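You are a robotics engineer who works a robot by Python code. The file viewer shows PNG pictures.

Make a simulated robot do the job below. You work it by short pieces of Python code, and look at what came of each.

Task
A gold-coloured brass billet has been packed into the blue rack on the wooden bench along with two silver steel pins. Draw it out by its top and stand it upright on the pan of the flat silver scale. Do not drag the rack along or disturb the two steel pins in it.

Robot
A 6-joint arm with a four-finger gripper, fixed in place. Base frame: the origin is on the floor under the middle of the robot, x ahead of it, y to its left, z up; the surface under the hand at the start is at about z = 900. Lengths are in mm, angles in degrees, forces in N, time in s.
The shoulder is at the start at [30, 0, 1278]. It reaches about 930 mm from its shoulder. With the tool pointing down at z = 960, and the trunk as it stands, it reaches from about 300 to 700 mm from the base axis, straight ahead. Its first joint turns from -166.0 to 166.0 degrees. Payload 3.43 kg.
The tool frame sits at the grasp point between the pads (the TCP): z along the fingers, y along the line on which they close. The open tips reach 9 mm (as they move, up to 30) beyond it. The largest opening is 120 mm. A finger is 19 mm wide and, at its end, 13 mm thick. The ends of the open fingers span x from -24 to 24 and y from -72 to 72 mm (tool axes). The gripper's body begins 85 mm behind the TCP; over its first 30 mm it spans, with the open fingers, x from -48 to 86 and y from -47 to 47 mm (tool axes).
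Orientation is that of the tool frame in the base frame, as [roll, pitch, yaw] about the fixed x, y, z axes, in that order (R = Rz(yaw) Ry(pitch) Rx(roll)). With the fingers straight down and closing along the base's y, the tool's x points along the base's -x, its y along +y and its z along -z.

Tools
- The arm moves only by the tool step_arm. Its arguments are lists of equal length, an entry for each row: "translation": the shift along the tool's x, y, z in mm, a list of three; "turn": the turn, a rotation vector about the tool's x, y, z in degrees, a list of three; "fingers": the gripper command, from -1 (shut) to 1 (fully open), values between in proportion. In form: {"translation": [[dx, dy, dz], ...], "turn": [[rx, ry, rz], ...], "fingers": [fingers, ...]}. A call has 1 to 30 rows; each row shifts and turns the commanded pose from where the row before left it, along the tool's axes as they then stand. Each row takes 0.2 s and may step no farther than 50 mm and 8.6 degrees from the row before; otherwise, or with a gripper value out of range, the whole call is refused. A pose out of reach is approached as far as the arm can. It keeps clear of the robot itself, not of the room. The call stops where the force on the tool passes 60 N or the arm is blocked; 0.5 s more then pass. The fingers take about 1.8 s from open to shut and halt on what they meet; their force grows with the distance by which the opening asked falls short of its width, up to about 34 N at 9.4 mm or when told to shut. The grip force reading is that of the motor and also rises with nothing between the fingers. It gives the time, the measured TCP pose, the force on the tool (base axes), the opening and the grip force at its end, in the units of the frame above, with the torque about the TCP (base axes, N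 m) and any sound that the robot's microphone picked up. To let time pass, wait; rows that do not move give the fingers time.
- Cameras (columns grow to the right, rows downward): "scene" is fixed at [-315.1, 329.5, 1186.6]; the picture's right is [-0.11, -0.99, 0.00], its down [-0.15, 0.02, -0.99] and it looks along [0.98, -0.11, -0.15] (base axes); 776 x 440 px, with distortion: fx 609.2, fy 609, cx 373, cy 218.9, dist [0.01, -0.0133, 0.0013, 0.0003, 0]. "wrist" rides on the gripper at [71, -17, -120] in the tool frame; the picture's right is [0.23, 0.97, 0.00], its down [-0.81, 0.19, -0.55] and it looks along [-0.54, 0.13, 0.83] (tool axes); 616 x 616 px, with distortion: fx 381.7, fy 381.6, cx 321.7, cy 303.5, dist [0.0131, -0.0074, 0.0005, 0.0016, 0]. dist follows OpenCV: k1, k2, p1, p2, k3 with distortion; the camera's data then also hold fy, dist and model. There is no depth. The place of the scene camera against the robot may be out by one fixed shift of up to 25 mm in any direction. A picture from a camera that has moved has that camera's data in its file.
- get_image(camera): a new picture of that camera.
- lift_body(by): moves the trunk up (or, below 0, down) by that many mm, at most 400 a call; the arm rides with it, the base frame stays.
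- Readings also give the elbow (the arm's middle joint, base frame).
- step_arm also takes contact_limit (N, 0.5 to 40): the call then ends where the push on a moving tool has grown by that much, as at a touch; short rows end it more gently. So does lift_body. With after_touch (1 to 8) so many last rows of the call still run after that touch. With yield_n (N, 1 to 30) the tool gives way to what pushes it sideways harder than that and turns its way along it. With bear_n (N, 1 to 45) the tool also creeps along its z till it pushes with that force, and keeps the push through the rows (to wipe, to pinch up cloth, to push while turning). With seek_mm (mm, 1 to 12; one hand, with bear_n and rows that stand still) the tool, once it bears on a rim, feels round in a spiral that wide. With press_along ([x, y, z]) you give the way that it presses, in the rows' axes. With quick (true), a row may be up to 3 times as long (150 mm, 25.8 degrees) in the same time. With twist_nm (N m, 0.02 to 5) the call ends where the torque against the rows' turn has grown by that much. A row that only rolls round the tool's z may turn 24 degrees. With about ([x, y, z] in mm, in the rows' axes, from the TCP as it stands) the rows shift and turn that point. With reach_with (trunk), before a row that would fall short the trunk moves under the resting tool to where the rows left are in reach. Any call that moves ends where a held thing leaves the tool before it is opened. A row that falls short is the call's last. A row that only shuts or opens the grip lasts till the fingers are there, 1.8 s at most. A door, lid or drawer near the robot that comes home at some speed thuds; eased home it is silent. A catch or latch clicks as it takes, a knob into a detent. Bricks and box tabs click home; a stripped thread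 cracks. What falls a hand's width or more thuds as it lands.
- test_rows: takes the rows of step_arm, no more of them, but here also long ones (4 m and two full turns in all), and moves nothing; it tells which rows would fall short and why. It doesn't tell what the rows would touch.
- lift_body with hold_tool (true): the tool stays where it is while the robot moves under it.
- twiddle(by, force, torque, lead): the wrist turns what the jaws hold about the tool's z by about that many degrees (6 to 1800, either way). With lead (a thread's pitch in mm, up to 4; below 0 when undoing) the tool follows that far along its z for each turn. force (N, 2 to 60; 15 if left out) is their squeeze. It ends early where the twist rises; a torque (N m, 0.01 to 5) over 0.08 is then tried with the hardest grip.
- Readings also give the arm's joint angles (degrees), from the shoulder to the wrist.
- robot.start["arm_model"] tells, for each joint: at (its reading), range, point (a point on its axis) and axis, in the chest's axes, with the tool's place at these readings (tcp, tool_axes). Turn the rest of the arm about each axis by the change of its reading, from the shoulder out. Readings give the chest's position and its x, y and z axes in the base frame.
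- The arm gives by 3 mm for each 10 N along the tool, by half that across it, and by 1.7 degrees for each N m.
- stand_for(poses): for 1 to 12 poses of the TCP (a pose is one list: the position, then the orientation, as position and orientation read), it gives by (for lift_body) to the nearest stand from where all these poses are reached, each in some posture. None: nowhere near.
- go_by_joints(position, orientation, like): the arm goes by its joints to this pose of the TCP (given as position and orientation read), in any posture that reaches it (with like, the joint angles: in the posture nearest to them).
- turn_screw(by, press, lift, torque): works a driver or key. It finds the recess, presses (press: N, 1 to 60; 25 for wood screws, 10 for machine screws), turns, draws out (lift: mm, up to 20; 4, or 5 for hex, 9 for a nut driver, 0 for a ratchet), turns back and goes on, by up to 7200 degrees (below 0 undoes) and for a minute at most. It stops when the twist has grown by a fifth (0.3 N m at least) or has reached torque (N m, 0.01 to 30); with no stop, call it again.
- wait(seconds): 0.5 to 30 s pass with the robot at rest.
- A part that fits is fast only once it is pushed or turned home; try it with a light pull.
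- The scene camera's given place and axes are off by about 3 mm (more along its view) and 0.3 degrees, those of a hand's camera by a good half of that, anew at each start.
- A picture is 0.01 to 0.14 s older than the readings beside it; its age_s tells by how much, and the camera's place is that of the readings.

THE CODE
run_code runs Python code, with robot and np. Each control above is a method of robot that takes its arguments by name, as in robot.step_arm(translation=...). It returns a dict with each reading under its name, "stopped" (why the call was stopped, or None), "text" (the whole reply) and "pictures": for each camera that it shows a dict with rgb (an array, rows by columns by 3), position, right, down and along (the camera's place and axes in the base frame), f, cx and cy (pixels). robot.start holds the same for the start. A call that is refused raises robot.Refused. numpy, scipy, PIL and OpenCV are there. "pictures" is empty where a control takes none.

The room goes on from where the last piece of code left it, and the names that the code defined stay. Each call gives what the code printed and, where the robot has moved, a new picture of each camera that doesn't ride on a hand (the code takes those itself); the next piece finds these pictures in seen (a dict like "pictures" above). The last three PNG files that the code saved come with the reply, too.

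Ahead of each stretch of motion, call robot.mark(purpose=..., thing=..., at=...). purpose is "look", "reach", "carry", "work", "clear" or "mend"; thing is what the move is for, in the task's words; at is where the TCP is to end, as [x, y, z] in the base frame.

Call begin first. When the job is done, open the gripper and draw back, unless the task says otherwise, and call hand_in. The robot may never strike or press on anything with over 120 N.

Request:
begin()

```text
The code runs in /workdir/runs/start0.
t: 0.0
position: [546.0, -109.2, 1189.5]
orientation: [180.0, 0.0, 180.0]
wrist_force: [-0.2, -0.2, 0.3]
ft_torque: [-0.03, -0.01, -0.01]
grip_width: 119.4
grasp_force: 0.1
joint angles: [12.1, 32.6, 0.0, 85.0, 0.0, 62.4, -12.1]
elbow: [244.3, -44.7, 1556.1]
trunk travel left (down, up): [-189.0, 251.0]
chest position: [0.4, 0.8, 1277.4]
chest axes: [[1.0, 0.0, 0.0], [0.0, 1.0, 0.0], [0.0, 0.0, 1.0]]
at 0 s; pictures: scene
```

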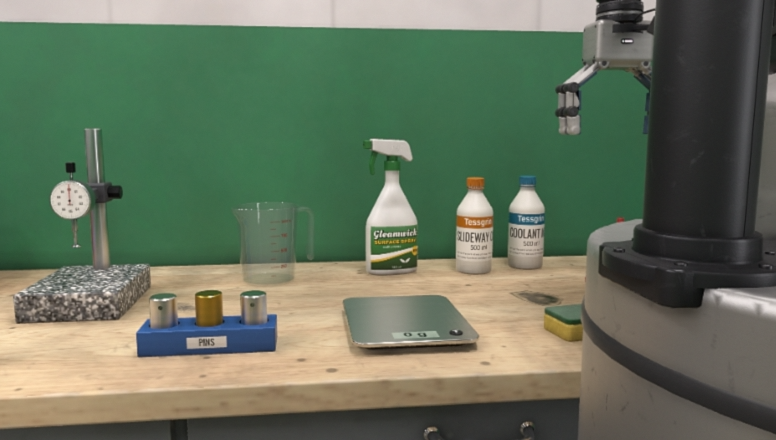

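```python
from PIL import Image
import cv2
print(robot.start.keys())
print(robot.start['arm_model'])
s=robot.get_image(camera='scene'); w=robot.get_image(camera='wrist')
print(s['text']); print(w['text'])
S=s['pictures']['scene']; W=w['pictures']['wrist']
for k,v in S.items():
    if k!='rgb': print(k,v)
for k,v in W.items():
    if k!='rgb': print(k,v)
Image.fromarray(W['rgb']).save('w0.png')
Image.fromarray(S['rgb']).crop((120,270,300,370)).resize((1440,800),Image.BICUBIC).save('s_rack.png')
Image.fromarray(S['rgb']).crop((320,270,500,370)).resize((1440,800),Image.BICUBIC).save('s_scale.png')
```

```text
dict_keys(['stopped', 'text', 't', 'position', 'orientation', 'wrist_force', 'ft_torque', 'grip_width', 'grasp_force', 'joint angles', 'elbow', 'trunk travel left (down, up)', 'chest position', 'chest axes', 'pictures', 'arm_model'])
{'at': [12.05, 32.58, 0.0, 85.04, 0.0, 62.38, -12.05], 'range': [[-164.0, 164.0], [-84.0, 118.0], [0.0, 0.0], [2.0, 147.0], [-164.0, 164.0], [-115.0, 115.0], [-172.0, 172.0]], 'point': [[30.0, 0.0, -163.8], [30.0, 0.0, 0.0], [85.9, -11.9, 89.4], [246.7, -46.3, 278.0], [354.0, -69.2, 262.4], [546.3, -110.3, 159.5], [546.3, -110.3, 89.5]], 'axis': [[0.0, 0.0, -1.0], [0.2088, 0.978, 0.0], [0.0, 0.0, 0.0], [0.2088, 0.978, 0.0], [0.8665, -0.185, -0.4635], [0.2088, 0.978, -0.0001], [0.0, -0.0001, -1.0]], 'slides': [False, False, False, False, False, False, False], 'tcp': [546.3, -110.3, -88.5], 'tool_axes': [[-1.0, 0.0, 0.0], [0.0, 1.0, -0.0001], [0.0, -0.0001, -1.0]]}
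taken
taken
position [-315.1  329.5 1186.6]
right [-0.114  -0.9935  0.    ]
down [-0.1472  0.0169 -0.989 ]
along [ 0.9825 -0.1127 -0.1482]
f 609.2
cx 373.0
cy 218.9
fy 609.0
dist [ 0.01   -0.0133  0.0013  0.0003  0.    ]
model radial
age_s 0.027
position [ 475.2 -127.4 1310.1]
right [-2.301e-01  9.731e-01 -5.000e-04]
down [0.8103 0.1919 0.5536]
along [ 0.5389  0.127  -0.8328]
f 381.7
cx 321.7
cy 303.5
fy 381.6
dist [ 0.0131 -0.0074  0.0005  0.0016  0.    ]
model radial
age_s 0.047
at 0 s; pictures: w0.png, s_rack.png, s_scale.png
```

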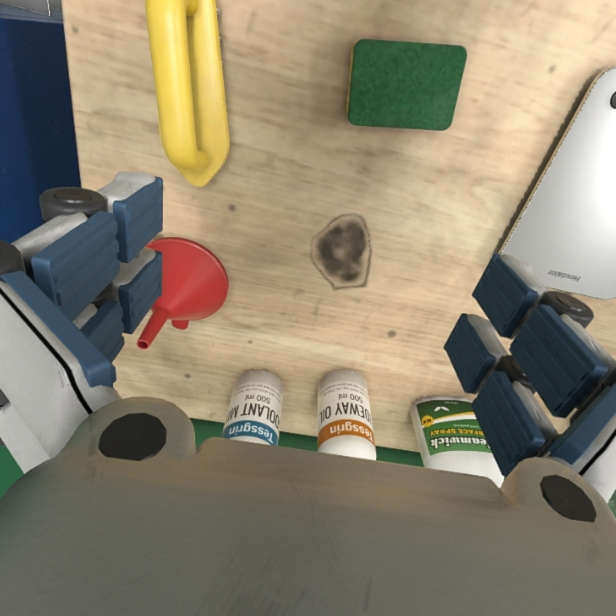

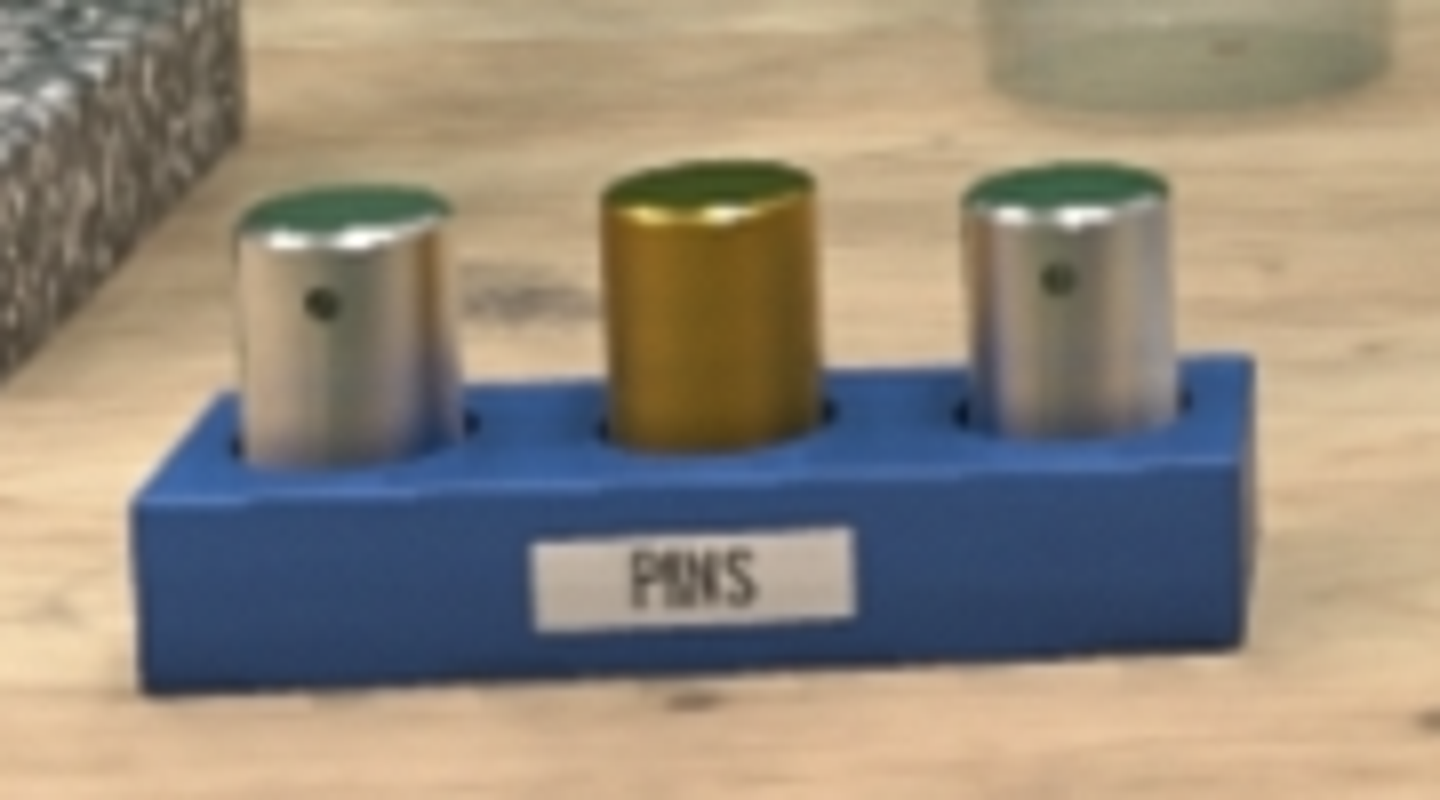

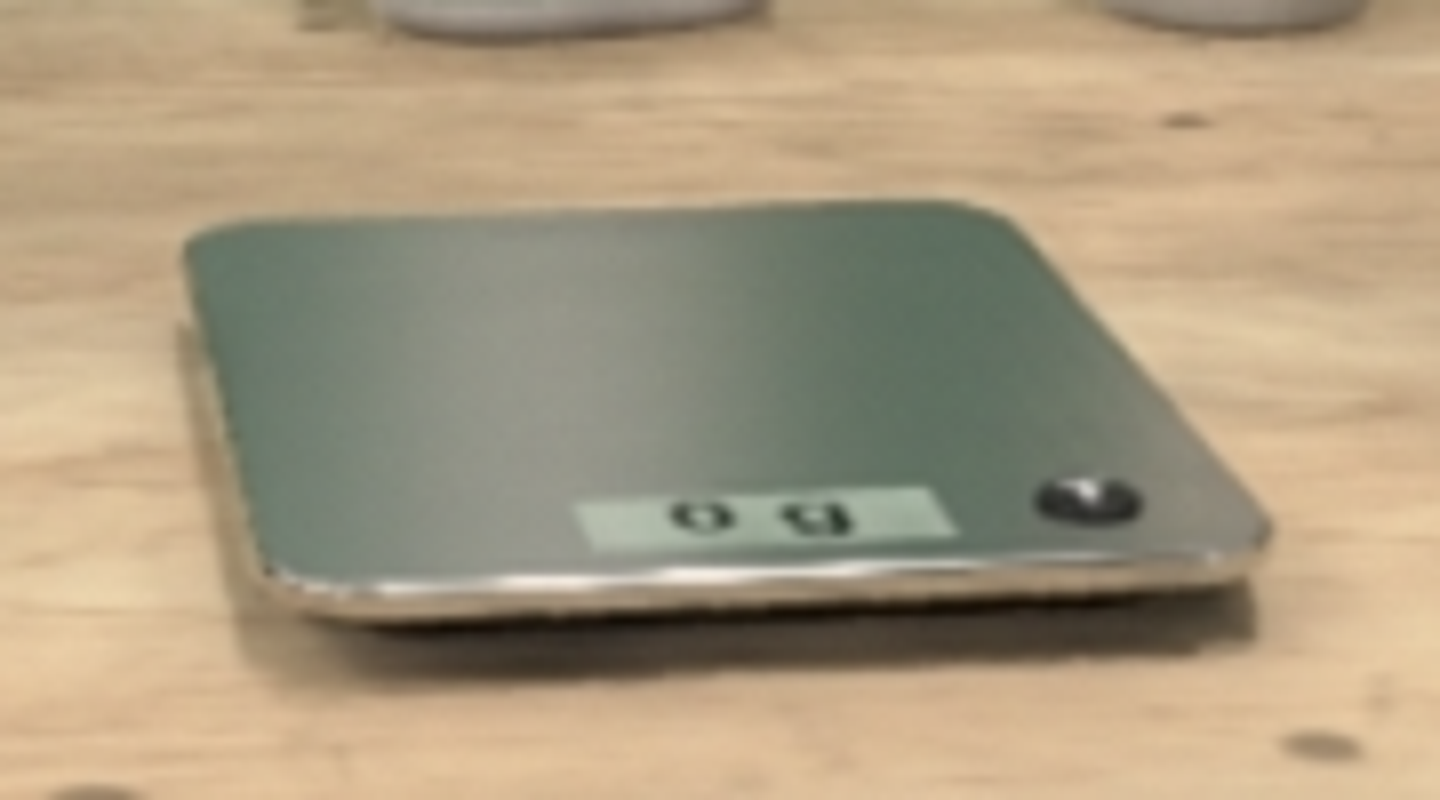

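```python
from scipy.spatial.transform import Rotation as Rot
np.set_printoptions(precision=1,suppress=True)
def Km(C): return np.array([[C['f'],0,C['cx']],[0,C['fy'],C['cy']],[0,0,1]])
def ray(C,u,v):
    p=cv2.undistortPoints(np.array([[[u,v]]],float),Km(C),np.array(C['dist']))[0,0]
    d=p[0]*np.array(C['right'])+p[1]*np.array(C['down'])+np.array(C['along'])
    return np.array(C['position'],float),d/np.linalg.norm(d)
def onz(C,u,v,z):
    o,d=ray(C,u,v); return o+d*(z-o[2])/d[2]
def proj(C,P):
    P=np.atleast_2d(P)-np.array(C['position'])
    Q=np.c_[P@C['right'],P@C['down'],P@C['along']]
    return cv2.projectPoints(Q,np.zeros(3),np.zeros(3),Km(C),np.array(C['dist']))[0][:,0]
def tri(rs):
    A=sum(np.eye(3)-np.outer(d,d) for o,d in rs); b=sum((np.eye(3)-np.outer(d,d))@o for o,d in rs)
    p=np.linalg.solve(A,b); return p,[np.linalg.norm(np.cross(p-o,d)) for o,d in rs]
print('knot',onz(S,537,297.5,900),onz(W,342,251,900),tri([ray(S,537,297.5),ray(W,342,251)]))
print('spot',onz(S,320+1185/8-.5,270+121/8-.5,900),onz(W,391,334,900),tri([ray(S,320+1185/8-.5,270+121/8-.5),ray(W,391,334)]))
r=lambda x,y:(120+x/8-.5,270+y/8-.5)
q=lambda x,y:(320+x/8-.5,270+y/8-.5)
a=onz(S,*r(143,695),900); b=onz(S,*r(1243,648),900); print(a,b,np.linalg.norm(a-b))
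for z in (925,930,935): print(z,[onz(S,*r(*p),z) for p in [(135,502),(1240,462),(1252,355),(222,395)]])
for z in (965,970,975,980): print(z,[onz(S,*r(*p),z) for p in [(345,212),(708,187),(1066,188)]])
for z in (915,920): print(z,[onz(S,*q(*p),z) for p in [(180,225),(985,195),(1290,555),(275,595)]])
```

```text
knot [655.1 -63.2 900. ] [662.5 -58.7 900. ] (array([660.4, -61.8, 900.1]), [np.float64(3.508485484124484), np.float64(3.5084854841246598)])
spot [752.2  31.4 900. ] [767.3  38.3 900. ] (array([762.9,  32.9, 900.6]), [np.float64(5.321755431372572), np.float64(5.321755431372627)])
[452.7 541.8 900. ] [453.  369.8 900. ] 172.071556414186
925 [array([473., 547., 925.]), array([472.1, 370.5, 925. ]), array([531.1, 371.1, 925. ]), array([529. , 546.9, 925. ])]
930 [array([457.9, 542.8, 930. ]), array([457.1, 369.8, 930. ]), array([514.9, 370.3, 930. ]), array([512.8, 542.8, 930. ])]
935 [array([442.9, 538.6, 935. ]), array([442., 369., 935.]), array([498.8, 369.5, 935. ]), array([496.7, 538.6, 935. ])]
965 [array([499. , 517.9, 965. ]), array([507.7, 460.3, 965. ]), array([499.9, 400. , 965. ])]
970 [array([480.6, 513.6, 970. ]), array([489.1, 457.3, 970. ]), array([481.5, 398.4, 970. ])]
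975 [array([462.3, 509.4, 975. ]), array([470.6, 454.4, 975. ]), array([463.2, 396.8, 975. ])]
980 [array([443.9, 505.1, 980. ]), array([452. , 451.4, 980. ]), array([444.8, 395.2, 980. ])]
915 [array([638.9, 270.5, 915. ]), array([642.5, 104. , 915. ]), array([424.7, 103.7, 915. ]), array([424.7, 269.1, 915. ])]
920 [array([621.3, 271.6, 920. ]), array([624.8, 108.1, 920. ]), array([411. , 107.9, 920. ]), array([411.1, 270.2, 920. ])]
at 0 s; pictures: none, as the robot has not moved
```

```python
def Rm(o): return Rot.from_euler('xyz',o,degrees=True)
def rows(p0,R0,Ps,Rs,Fs):
    T=[];U=[];p=np.array(p0,float);R=R0
    for P,Q in zip(Ps,Rs):
        T.append(R.inv().apply(np.array(P)-p).tolist()); U.append((R.inv()*Q).as_rotvec(degrees=True).tolist()); p=np.array(P,float);R=Q
    return dict(translation=T,turn=U,fingers=[float(f) for f in Fs])
def ease(n):
    t=np.arange(1,n+1)/n; return 3*t**2-2*t**3
def line(st,P,O,n,f0,f1):
    p0=np.array(st['position']);R0=Rm(st['orientation']);dv=(R0.inv()*Rm(O)).as_rotvec()
    e=ease(n)
    return rows(p0,R0,[p0+(np.array(P)-p0)*k for k in e],[R0*Rot.from_rotvec(dv*k) for k in e],[f0+(f1-f0)*k for k in e])
fo=lambda w: w/60-1
st=robot.start
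O=[180,0,-90]
P1=[487,460,1045]
R1=line(st,P1,O,19,1,fo(66))
print(robot.test_rows(**R1)['text'])
print(robot.stand_for(poses=[P1+O,[487,460,972]+O,[540,190,990]+O,[540,190,1100]+O])['text'])
```

```text
every row is in reach
by: None
at 0 s; pictures: scene
```

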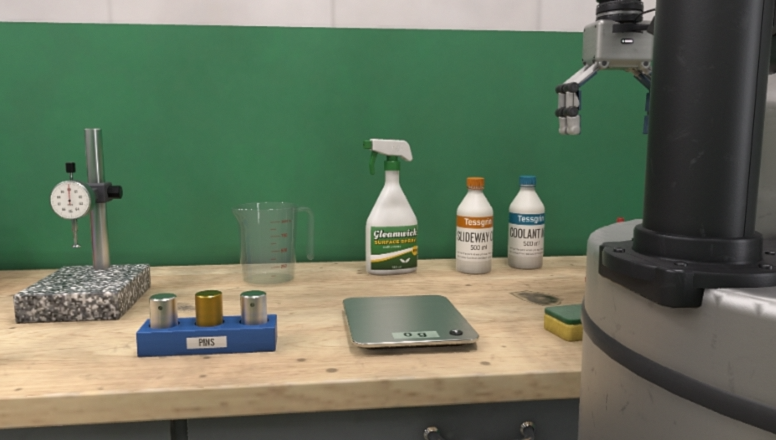

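```python
for P in [P1,[487,460,972],[540,190,990],[540,190,1100]]:
    print(P,robot.stand_for(poses=[P+O])['text'])
RR=rows(st['position'],Rm(st['orientation']),[P1,[487,460,968],[487,460,1070],[540,190,1060],[540,190,985],[540,190,1120]],[Rm(O)]*6,[0]*6)
print(robot.test_rows(**RR)['text'])
```

```text
[487, 460, 1045] by: 0.0
[487, 460, 972] by: -100.0
[540, 190, 990] by: 0.0
[540, 190, 1100] by: 0.0
every row is in reach
at 0 s; pictures: scene
```

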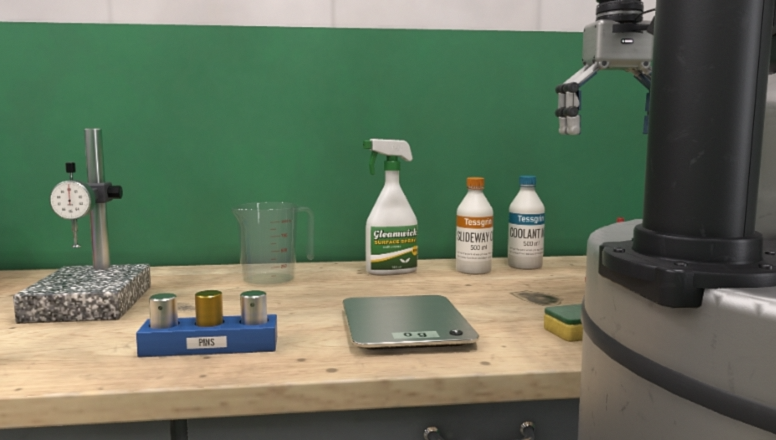

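```python
robot.mark(purpose='reach',thing='brass billet',at=[487,460,974])
st=robot.step_arm(**R1); print(st['text'])
W1=robot.get_image(camera='wrist')['pictures']['wrist']; S1=robot.get_image(camera='scene')['pictures']['scene']
Image.fromarray(W1['rgb']).resize((1232,1232),Image.BICUBIC).save('w1.png')
Image.fromarray(S1['rgb']).crop((110,150,310,370)).resize((1000,1100),Image.BICUBIC).save('s1.png')
print({k:v for k,v in W1.items() if k!='rgb'})
```

```text
t: 4.3
position: [487.3, 458.9, 1043.0]
orientation: [180.0, 0.1, -90.0]
wrist_force: [0.2, -0.4, 0.4]
ft_torque: [-0.01, 0.02, 0.02]
grip_width: 66.8
grasp_force: 0.0
joint angles: [-45.0, 64.8, 0.0, 49.9, 0.0, 65.4, -45.0]
elbow: [268.2, 237.5, 1396.5]
joints allow a turn about the tool's z of: [210.0, -120.0]
trunk travel left (down, up): [-189.0, 251.0]
chest position: [0.3, 0.7, 1277.4]
chest axes: [[1.0, 0.0001, 0.0], [-0.0001, 1.0, 0.0001], [0.0, -0.0001, 1.0]]
{'position': array([ 504.8,  386.6, 1164. ]), 'right': array([-1. , -0.2,  0. ]), 'down': array([-0.2,  0.8,  0.6]), 'along': array([-0.1,  0.5, -0.8]), 'f': 381.7, 'cx': 321.7, 'cy': 303.5, 'fy': 381.6, 'dist': array([ 0., -0.,  0.,  0.,  0.]), 'model': 'radial', 'age_s': 0.033}
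at 4 s; pictures: scene, w1.png, s1.png
```

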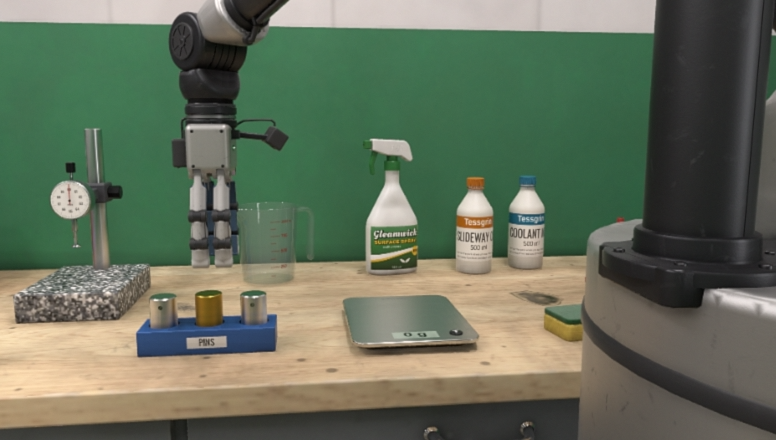

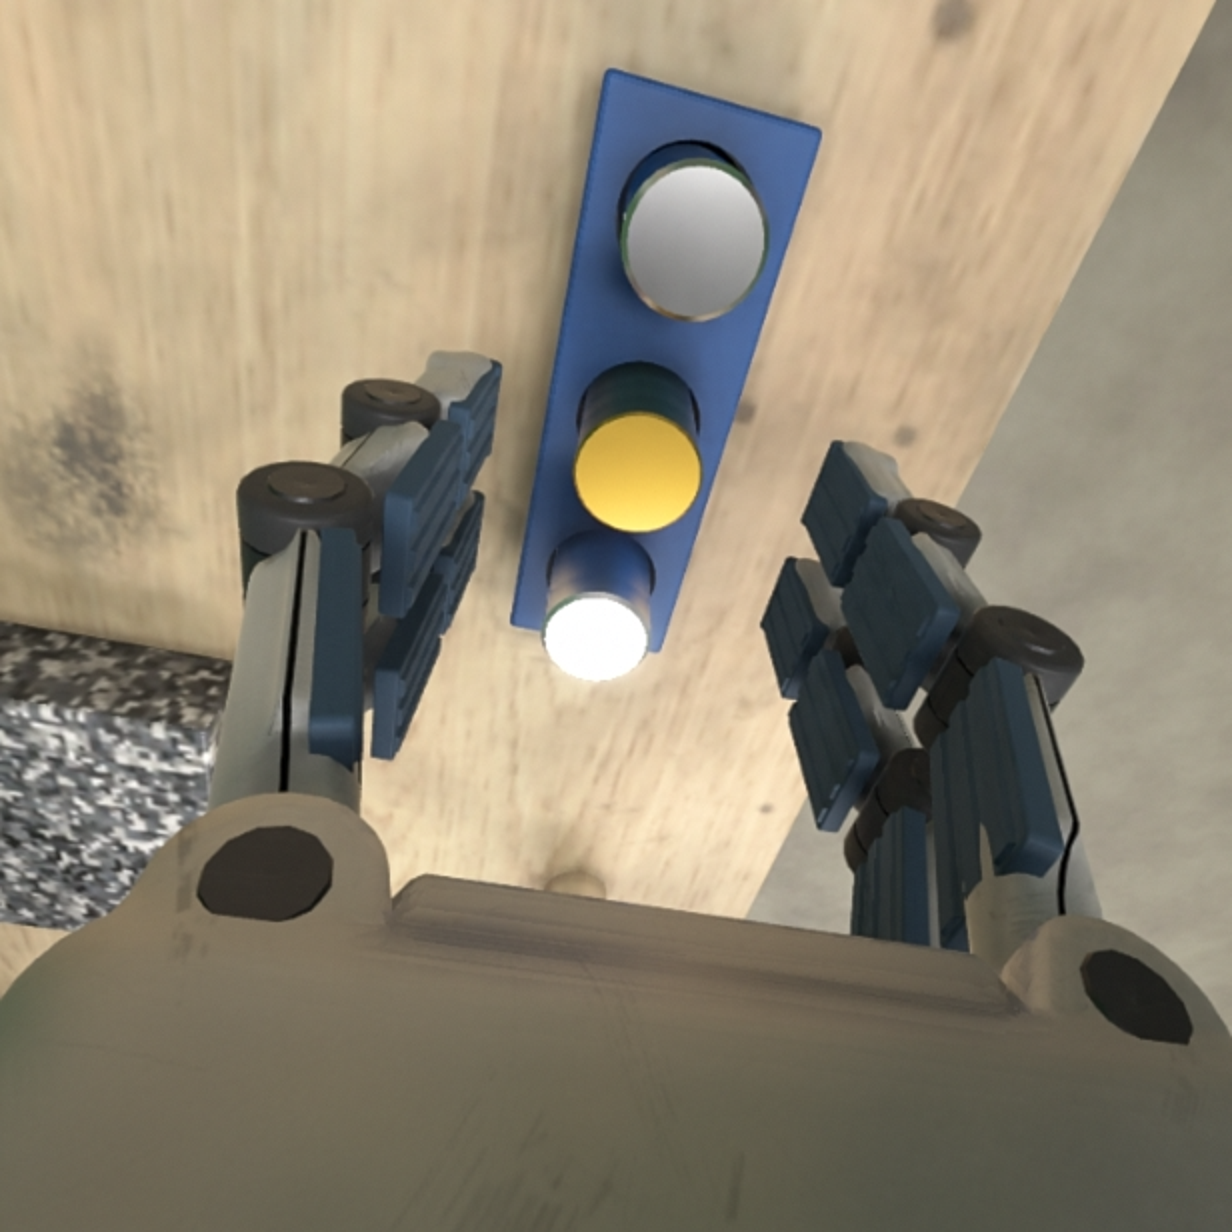

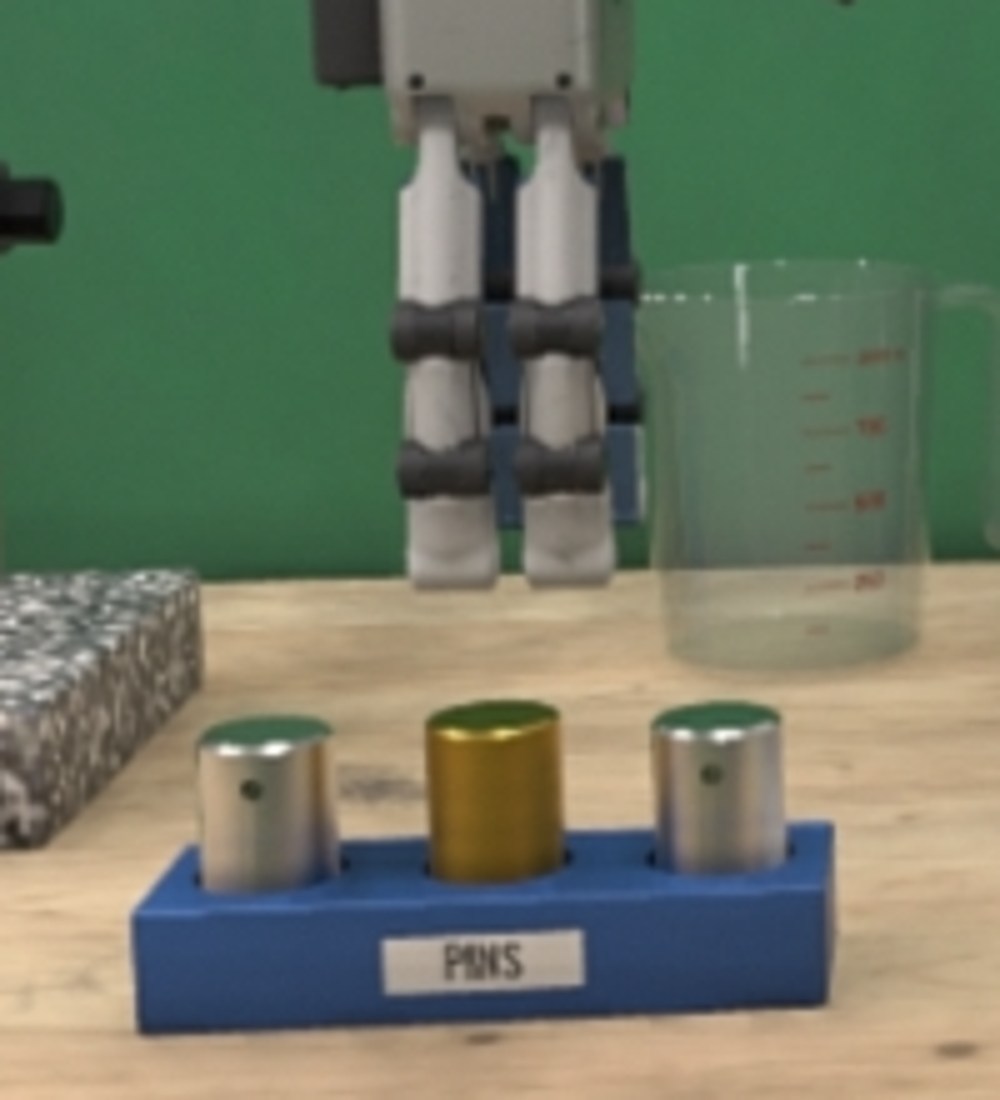

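```python
from scipy.optimize import least_squares
h=lambda x,y:(x/2-.5,y/2-.5)
g=lambda x,y:(110+x/5-.5,150+y/5-.5)
hsv=cv2.cvtColor(W1['rgb'],cv2.COLOR_RGB2HSV)
m=((hsv[...,0]>15)&(hsv[...,0]<35)&(hsv[...,1]>120)&(hsv[...,2]>140)).astype(np.uint8); m[:195]=0;m[275:]=0;m[:,:280]=0;m[:,355:]=0
c=max(cv2.findContours(m,cv2.RETR_EXTERNAL,cv2.CHAIN_APPROX_NONE)[0],key=len)[:,0]
def circ(C,c,z):
    P=np.array([onz(C,u,v,z) for u,v in c])[:,:2]
    f=least_squares(lambda a:np.linalg.norm(P-a[:2],axis=1)-a[2],[*P.mean(0),17]);return f.x
for z in (965,970,975): print(z,circ(W1,c,z))
pairs={'billet':(r(708,187),W1,h(638,471)),'pinR':(r(1066,188),W1,h(695,240)),'pinL':(r(345,212),W1,h(597,638)),
'rackFR':(r(1240,462),W1,h(822,130)),'rackBR':(r(1252,355),W1,h(608,68)),'rackBL':(r(222,395),W1,h(511,625)),'rackFL':(r(135,502),W1,h(660,653)),
'spotA':(r(693,702),W1,h(745,412)),'knot':((537,297.5),W,(342,251)),'spot':(q(1185,121),W,(391,334)),'spotB':(q(85,798),W1,h(953,18))}
for k,(a,C,b) in pairs.items(): print(k,tri([ray(S,*a),ray(C,*b)]))
print('tip near',tri([ray(S,*g(612,585)),ray(W1,*h(840,442))]))
print('tip far',tri([ray(S,*g(643,522)),ray(W1,*h(500,363))]))
p=np.array(st['position'])
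def onx(C,u,v,x):
    o,d=ray(C,u,v); return o+d*(x-o[0])/d[0]
print('scene mid of near tips',onx(S,*g(511,587),p[0]-33.4-10), 'body',onx(S,*g(490,80),p[0]-45))
print('wrist pad corners',onx(W1,*h(500,363),p[0]+33.4),onx(W1,*h(483,492),p[0]+33.4),onx(W1,*h(836,442),p[0]-33.4),onx(W1,*h(802,517),p[0]-33.4),onx(W1,*h(789,558),p[0]-33.4),onx(W1,*h(761,624),p[0]-33.4))
```

```text
965 [486.4 471.5  17. ]
970 [486.8 469.4  16.6]
975 [487.3 467.2  16.1]
billet (array([487.6, 461.8, 972.4]), [np.float64(5.089063184381591), np.float64(5.089063184381643)])
pinR (array([487.4, 404.3, 969. ]), [np.float64(5.466793357786923), np.float64(5.466793357786947)])
pinL (array([487.3, 519.1, 971. ]), [np.float64(4.843554124361688), np.float64(4.843554124361825)])
rackFR (array([458.6, 375.9, 929.3]), [np.float64(6.094839866757155), np.float64(6.094839866757329)])
rackBR (array([515.5, 376.1, 929.6]), [np.float64(5.809220455136382), np.float64(5.809220455136364)])
rackBL (array([515.4, 547.8, 932.3]), [np.float64(5.333561564058508), np.float64(5.333561564058625)])
rackFL (array([459.5, 547.5, 932.5]), [np.float64(5.271297157267192), np.float64(5.271297157267049)])
spotA (array([448.9, 461.9, 898. ]), [np.float64(5.689552864770875), np.float64(5.689552864770731)])
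knot (array([660.4, -61.8, 900.1]), [np.float64(3.508485484124484), np.float64(3.5084854841246598)])
spot (array([762.9,  32.9, 900.6]), [np.float64(5.321755431372572), np.float64(5.321755431372627)])
spotB (array([420.8, 322.7, 881. ]), [np.float64(23.233477819499655), np.float64(23.233477819499562)])
tip near (array([ 453.3,  427. , 1014.9]), [np.float64(6.415405491362893), np.float64(6.415405491362925)])
tip far (array([ 521.9,  426.3, 1016.8]), [np.float64(6.507596630738861), np.float64(6.507596630738859)])
scene mid of near tips [ 443.9  444.4 1015.3] body [ 442.3  444.4 1141.3]
wrist pad corners [ 520.7  430.  1027. ] [ 520.7  455.5 1027.1] [ 453.9  433.2 1017. ] [ 453.9  451.8 1014.4] [ 453.9  461.2 1016.3] [ 453.9  480.5 1015. ]
at 4 s; pictures: none, as the robot has not moved
```

```python
Image.fromarray(W1['rgb']).crop((190,165,270,325)).resize((640,1280),Image.BICUBIC).save('wl.png')
Image.fromarray(W1['rgb']).crop((370,205,460,365)).resize((720,1280),Image.BICUBIC).save('wr.png')
```

```text
at 4 s; pictures: wl.png, wr.png
```

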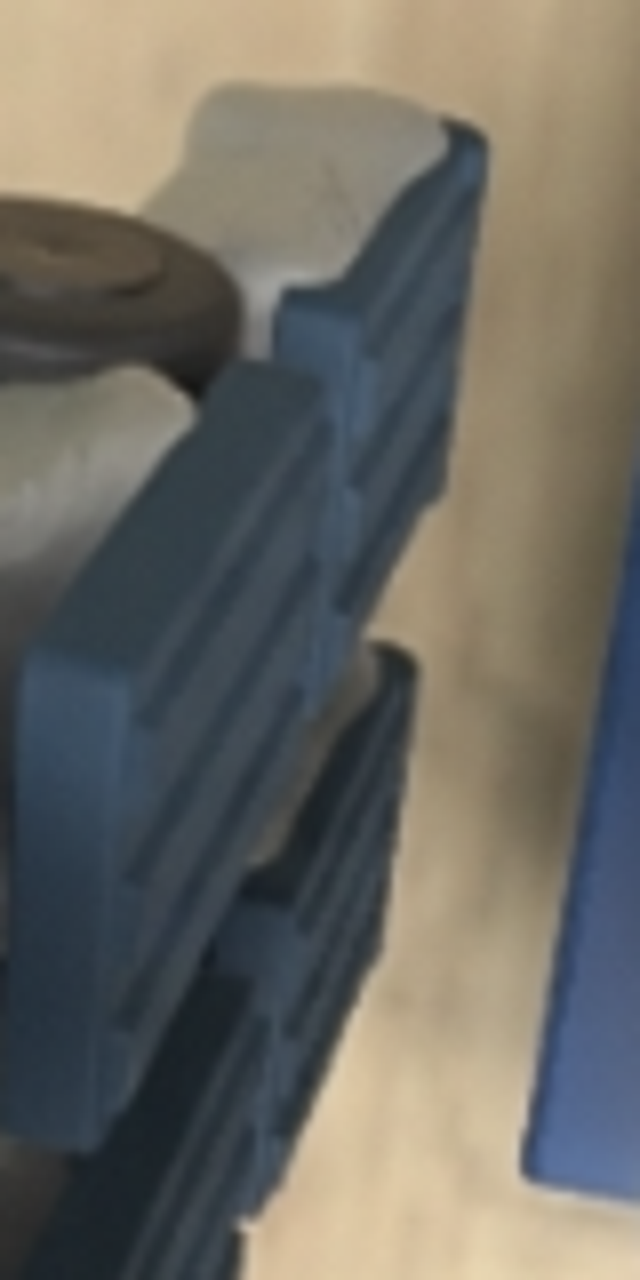

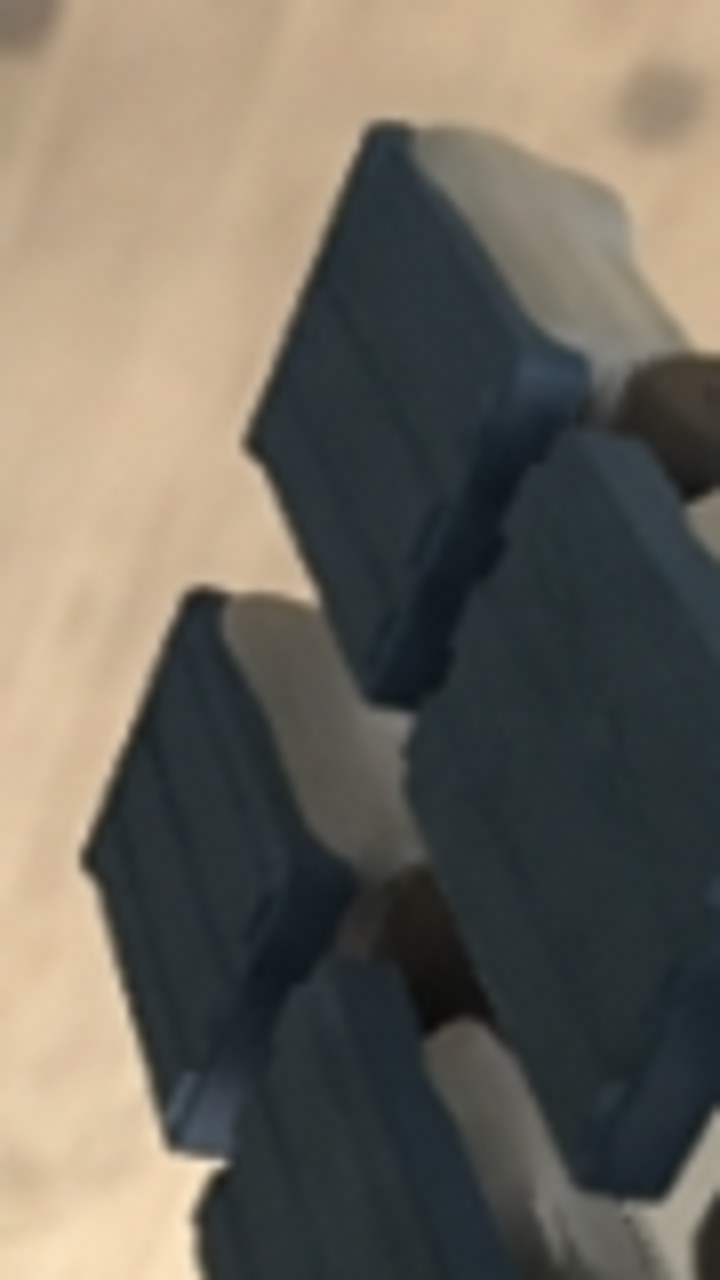

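```python
L=[(190+x/8-.5,165+y/8-.5) for x,y in [(490,130),(443,500),(420,655),(380,962)]]
Rr=[(370+x/8-.5,205+y/8-.5) for x,y in [(372,120),(243,445),(188,588),(80,862)]]
for z in (1012,1015,1018):
    A=np.array([onz(W1,*u,z) for u in L]);B=np.array([onz(W1,*u,z) for u in Rr])
    print(z,A[:,:2].tolist().__class__(np.round(A[:,:2],1).tolist()),np.round(B[:,:2],1).tolist(),(A.mean(0)+B.mean(0))/2)
# scene shift
use=[k for k in pairs if k!='spotB']
def res(x):
    S2=dict(S);S2['position']=np.array(S['position'])+x[:3]
    Q=Rot.from_rotvec(np.radians(x[3:6]))
    for k in ('right','down','along'): S2[k]=Q.apply(S[k])
    out=[]
    for k in use:
        a,C,b=pairs[k];(o1,d1),(o2,d2)=ray(S2,*a),ray(C,*b);n=np.cross(d1,d2);out.append((o1-o2)@n/np.linalg.norm(n))
    res.S=S2
    return np.r_[out,x[:3]/12,x[3:]/0.3]
f=least_squares(res,np.zeros(6));print(f.x,f.fun);res(f.x);SC=res.S
for k in use:
    a,C,b=pairs[k];print(k,tri([ray(SC,*a),ray(C,*b)])[0])
print('tips',onx(SC,*g(511,587),p[0]-43),onx(SC,*g(490,80),p[0]-45))
print('rack bottom',onx(SC,*r(143,695),458.5),onx(SC,*r(1243,648),458.5))
```

```text
1012 [[522.0, 434.5], [521.9, 454.2], [522.0, 463.4], [521.9, 483.3]] [[452.9, 434.6], [453.0, 454.0], [452.9, 463.3], [453.0, 482.9]] [ 487.4  458.8 1012. ]
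1015 [[521.6, 433.5], [521.5, 452.9], [521.6, 461.9], [521.6, 481.4]] [[453.9, 433.6], [454.0, 452.6], [454.0, 461.8], [454.0, 481.0]] [ 487.8  457.3 1015. ]
1018 [[521.3, 432.6], [521.2, 451.6], [521.3, 460.4], [521.3, 479.5]] [[455.0, 432.7], [455.0, 451.3], [455.0, 460.3], [455.0, 479.1]] [ 488.1  455.9 1018. ]
[-6.9  9.2 -1.  -0.  -0.2  0.1] [ 1.   0.5  0.7 -1.  -0.3 -0.2 -0.4 -0.2  1.5 -1.7 -0.6  0.8 -0.1 -0.1
 -0.8  0.5]
billet [487.  468.5 970.9]
pinR [487.1 410.1 969.1]
pinL [486.6 527.2 968.6]
rackFR [458.4 381.5 929.7]
rackBR [515.1 381.7 930.5]
rackBL [515.5 556.2 929.6]
rackFL [458.2 555.7 930. ]
spotA [448.  468.2 896.5]
knot [663.4 -57.9 899.1]
spot [767.6  38.  898.8]
tips [ 444.3  456.3 1015.8] [ 442.3  456.4 1142.9]
rack bottom [458.5 556.  897.6] [458.5 381.2 898. ]
at 4 s; pictures: none, as the robot has not moved
```

```python
G=np.array([486.7,470.2,976])
robot.mark(purpose='reach',thing='brass billet',at=G.tolist())
p0=np.array(st['position']);R0=Rm(st['orientation']);n=7
e=ease(n);exy=np.r_[ease(4),1,1,1]
Ps=[np.r_[p0[:2]+(G-p0)[:2]*b,p0[2]+(G-p0)[2]*a] for a,b in zip(e,exy)]
st=robot.step_arm(**rows(p0,R0,Ps,[Rm(O)]*n,[fo(66-14*b) for b in exy]));print(st['text'])
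W2=robot.get_image(camera='wrist')['pictures']['wrist']; S2=robot.get_image(camera='scene')['pictures']['scene']
Image.fromarray(W2['rgb']).resize((1232,1232),Image.BICUBIC).save('w2.png')
Image.fromarray(S2['rgb']).crop((120,250,300,370)).resize((1260,840),Image.BICUBIC).save('s2.png')
```

```text
t: 6.2
position: [486.8, 470.6, 977.1]
orientation: [179.9, 0.0, -90.0]
wrist_force: [-0.3, 0.3, 0.1]
ft_torque: [0.0, -0.05, 0.0]
grip_width: 52.2
grasp_force: 0.0
joint angles: [-45.8, 73.4, 0.0, 44.0, 0.0, 62.6, -44.3]
elbow: [270.9, 250.5, 1342.6]
joints allow a turn about the tool's z of: [210.0, -120.0]
trunk travel left (down, up): [-189.0, 251.0]
chest position: [0.5, 0.9, 1277.4]
chest axes: [[1.0, 0.0, -0.0001], [0.0, 1.0, 0.0], [0.0001, 0.0, 1.0]]
at 6 s; pictures: scene, w2.png, s2.png
```

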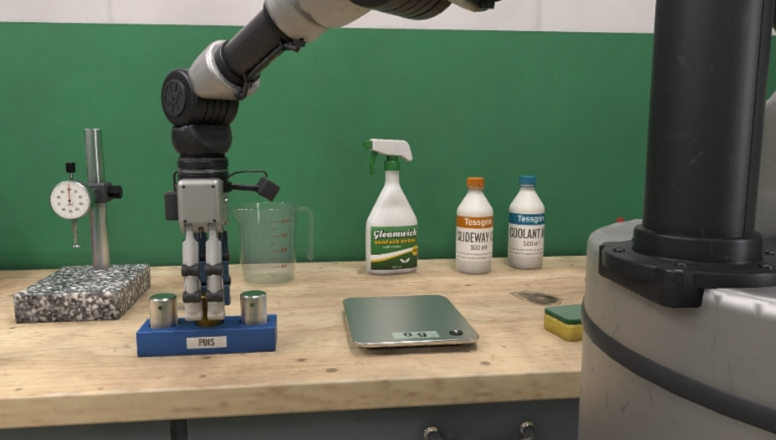

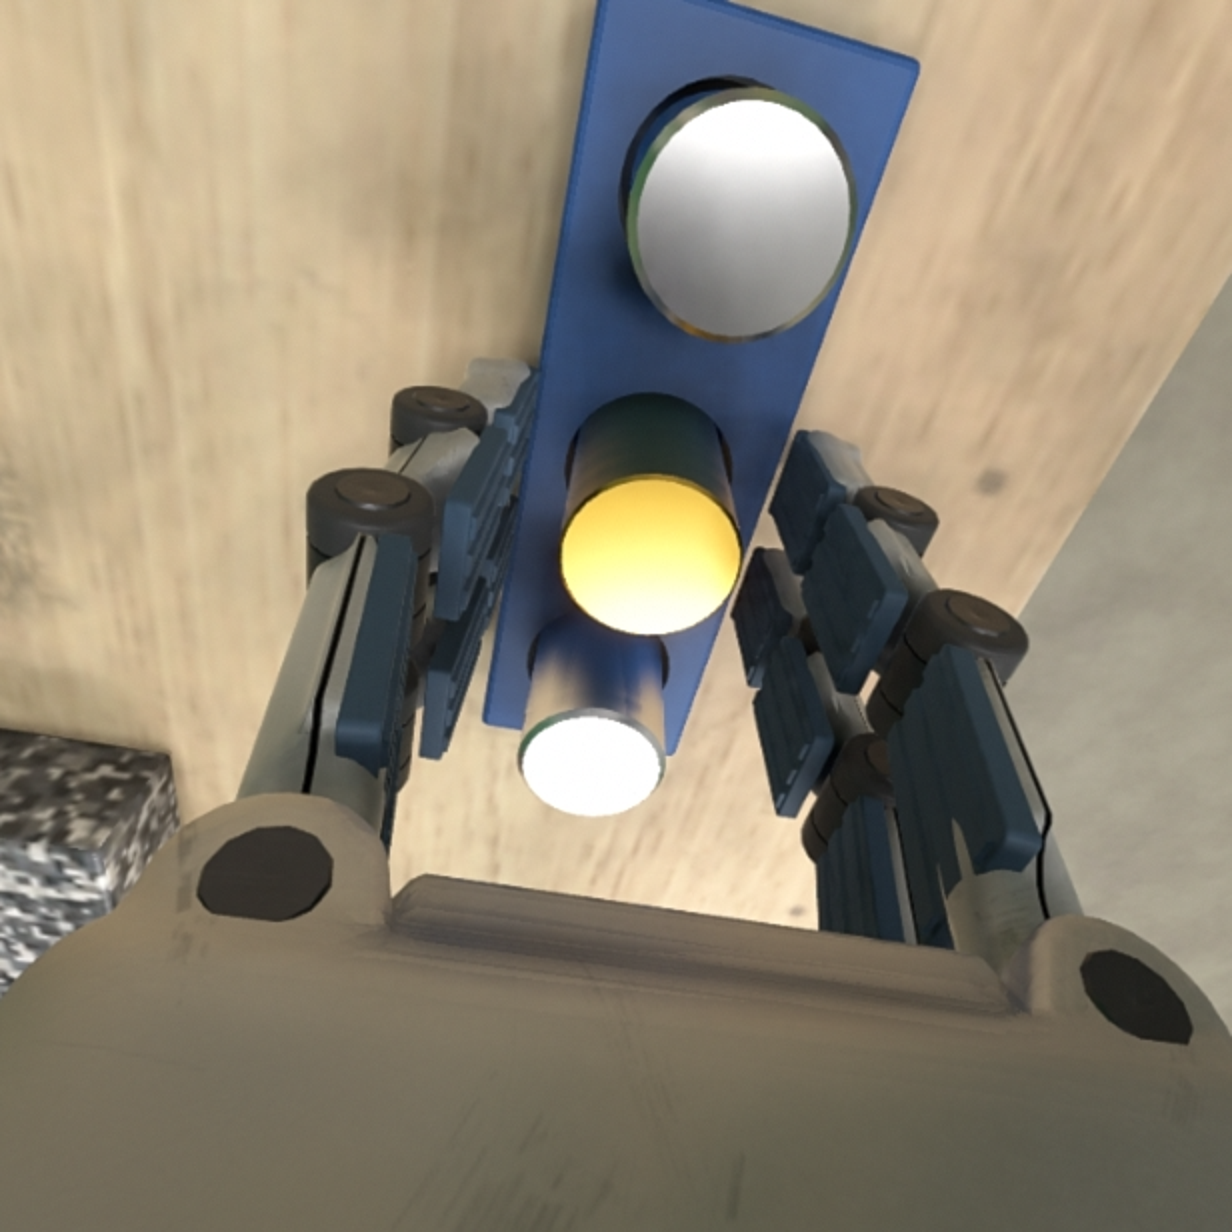

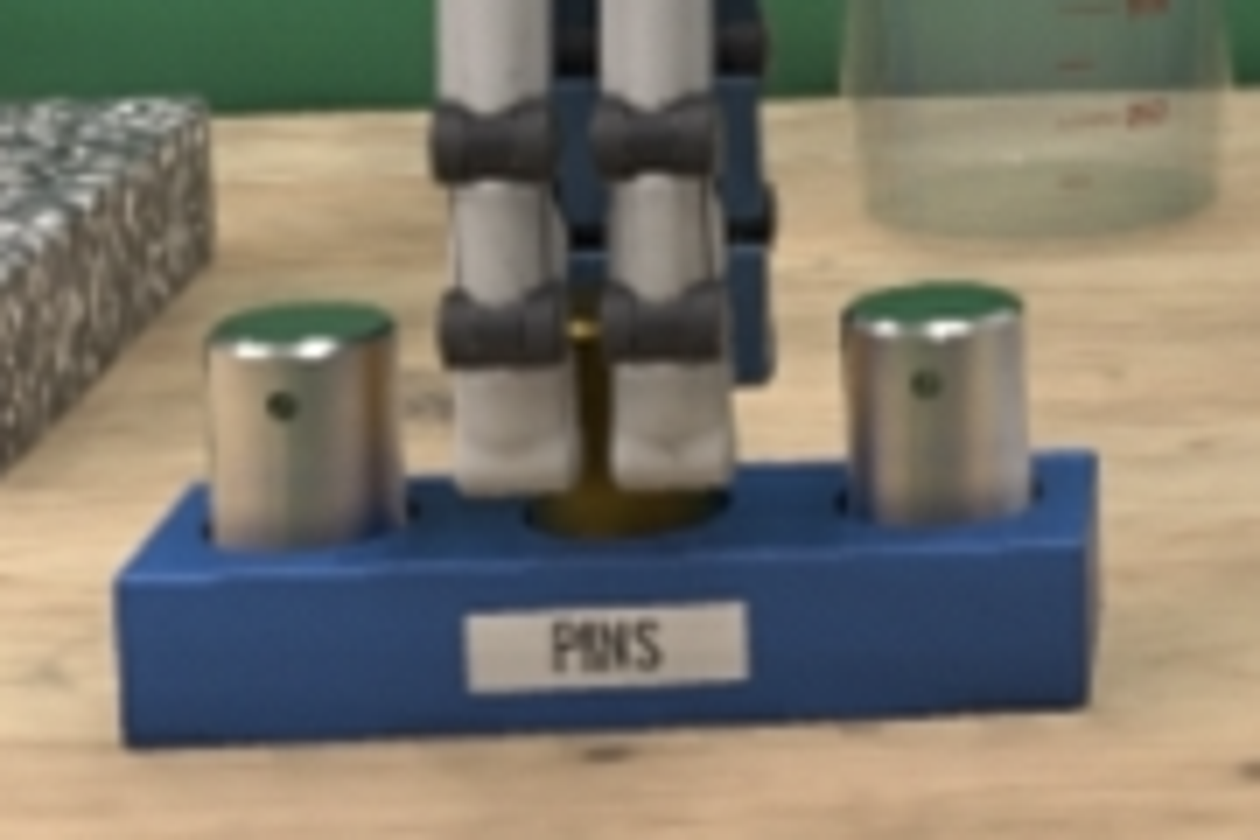

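```python
def top(C,box):
    im=C['rgb'].astype(int); m=((im[...,0]>170)).astype(np.uint8); mm=np.zeros_like(m); x0,y0,x1,y1=box; mm[y0:y1,x0:x1]=m[y0:y1,x0:x1]
    n,lab=cv2.connectedComponents(mm,connectivity=4); mm=(lab==lab[(y0+y1)//2,(x0+x1)//2]).astype(np.uint8)
    return max(cv2.findContours(mm,cv2.RETR_EXTERNAL,cv2.CHAIN_APPROX_NONE)[0],key=len)[:,0]
c2=top(W2,(275,232,375,322))
for z in (968,970,972,974): print(z,circ(W1,c,z),circ(W2,c2,z))
print(tri([ray(W1,*h(822,130)),ray(W2,*h(920,62))]),tri([ray(W1,*h(511,625)),ray(W2,*h(483,724))]),tri([ray(W1,*h(905,436)),ray(W2,*h(991,481))]))
```

```text
968 [486.6 470.2  16.7] [484.9 470.5  17.3]
970 [486.8 469.4  16.6] [485.2 469.4  17. ]
972 [487.  468.5  16.4] [485.5 468.3  16.8]
974 [487.2 467.6  16.2] [485.8 467.2  16.5]
(array([461.7, 382.4, 946.7]), [np.float64(0.034320493974409234), np.float64(0.034320493974420704)]) (array([514.8, 555.1, 931.3]), [np.float64(0.6384558950230776), np.float64(0.6384558950231453)]) (array([393.7, 459.4, 908.6]), [np.float64(0.739836639154031), np.float64(0.7398366391540117)])
at 6 s; pictures: none, as the robot has not moved
```

```python
print(W2['position'],np.round(np.array(W2['along'])*1000),np.round(np.array(W1['along'])*1000))
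for z in (946,948):
    a=onz(W2,*h(541,369),z);b=onz(W2,*h(798,431),z);b2=onz(W2,*h(731,613),z);print(a,b,b2,(a[0]+b[0])/2,(b[1]+b2[1])/2)
im=cv2.resize(W2['rgb'][170:340,240:420],None,fx=7,fy=7,interpolation=cv2.INTER_CUBIC)
t=np.linspace(0,2*np.pi,60)
for z in (971,930):
    for u,v in proj(W2,np.c_[486.8+17.3*np.cos(t),469.3+17.3*np.sin(t),np.full(60,z)]):
        cv2.circle(im,(int((u-240+.5)*7),int((v-170+.5)*7)),2,(255,0,0),-1)
Image.fromarray(im).save('ov.png')
```

```text
[ 503.9  397.6 1097.9] [-130.  537. -833.] [-128.  537. -834.]
[513.2 445.1 946. ] [459.4 445.4 946. ] [459.6 492.1 946. ] 486.30004789634444 468.7789269059229
[513.  444.5 948. ] [460.  444.8 948. ] [460.2 490.9 948. ] 486.53177866795284 467.8417455115066
at 6 s; pictures: ov.png
```

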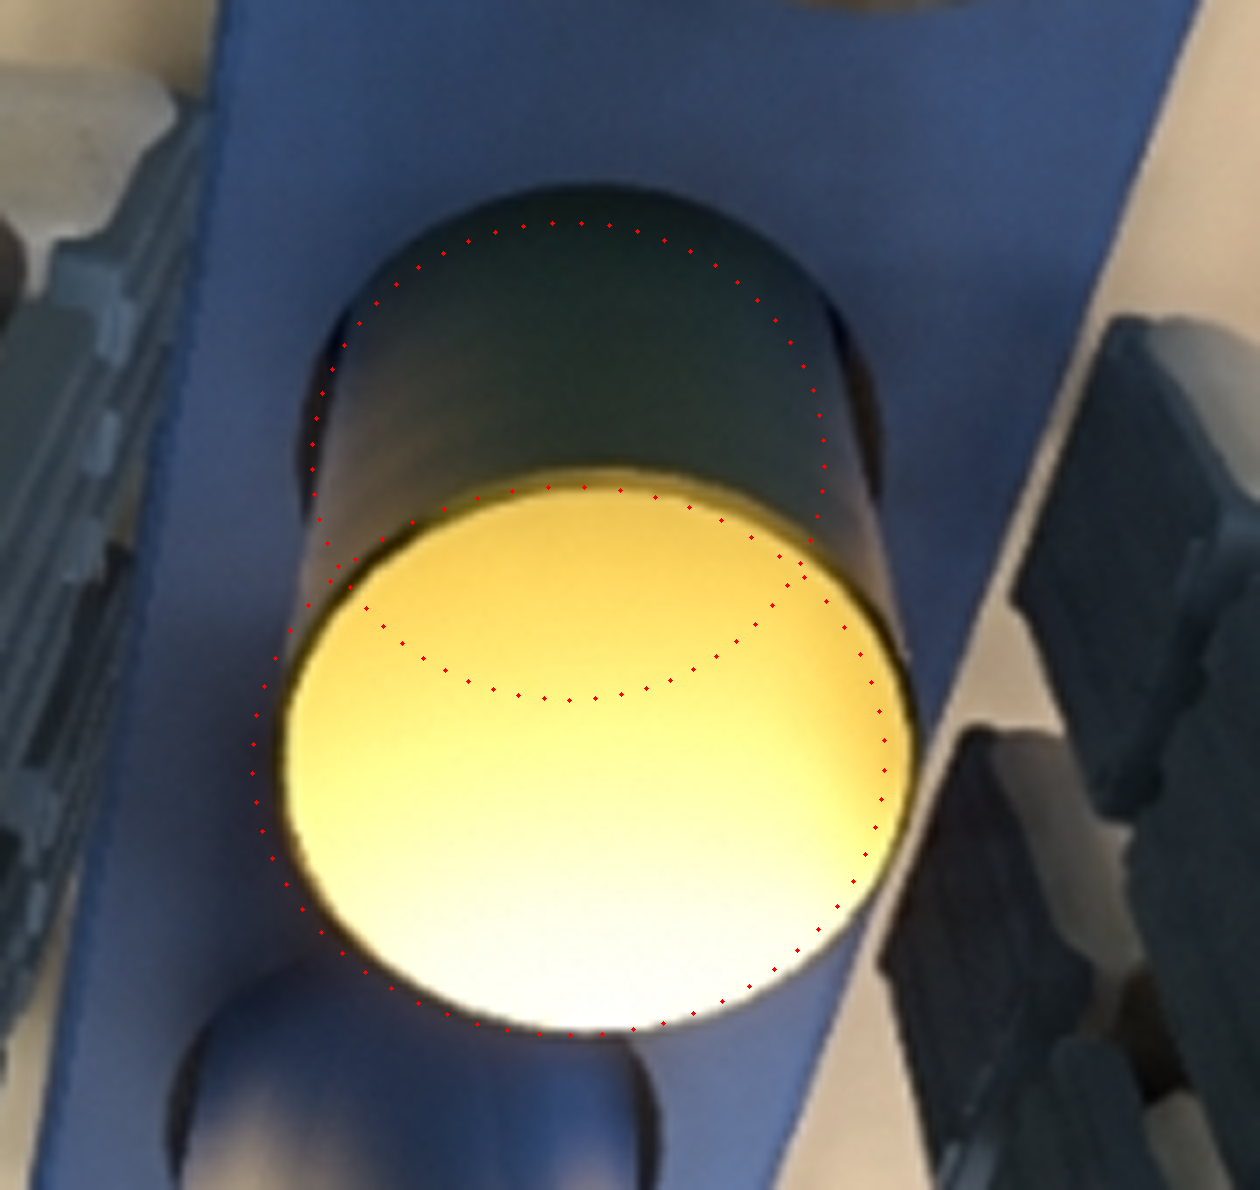

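```python
robot.mark(purpose='reach',thing='brass billet',at=[485.8,470.5,977])
st=robot.step_arm(translation=[[0,1.0,0],[0,0,0],[0,0,0]],turn=[[0,0,0]]*3,fingers=[fo(42),fo(32),-1]);print(st['text'])
W3=robot.get_image(camera='wrist')['pictures']['wrist']; S3=robot.get_image(camera='scene')['pictures']['scene']
Image.fromarray(W3['rgb']).resize((1232,1232),Image.BICUBIC).save('w3.png')
Image.fromarray(S3['rgb']).crop((120,250,300,370)).resize((1260,840),Image.BICUBIC).save('s3.png')
stG=st
```

```text
t: 7.4
position: [485.8, 470.2, 977.8]
orientation: [179.9, 0.1, -90.0]
wrist_force: [0.2, -0.1, -0.5]
mean force: [0.35, -0.11, -0.14]
ft_torque: [-0.01, 0.07, 0.03]
grip_width: 33.3
grasp_force: 32.6
joint angles: [-45.9, 73.2, 0.0, 44.5, 0.0, 62.4, -44.2]
elbow: [273.3, 252.3, 1344.5]
joints allow a turn about the tool's z of: [210.0, -120.0]
trunk travel left (down, up): [-189.0, 251.0]
chest position: [0.4, 0.8, 1277.4]
chest axes: [[1.0, 0.0, 0.0], [0.0, 1.0, 0.0], [0.0, 0.0, 1.0]]
at 7 s; pictures: scene, w3.png, s3.png
```

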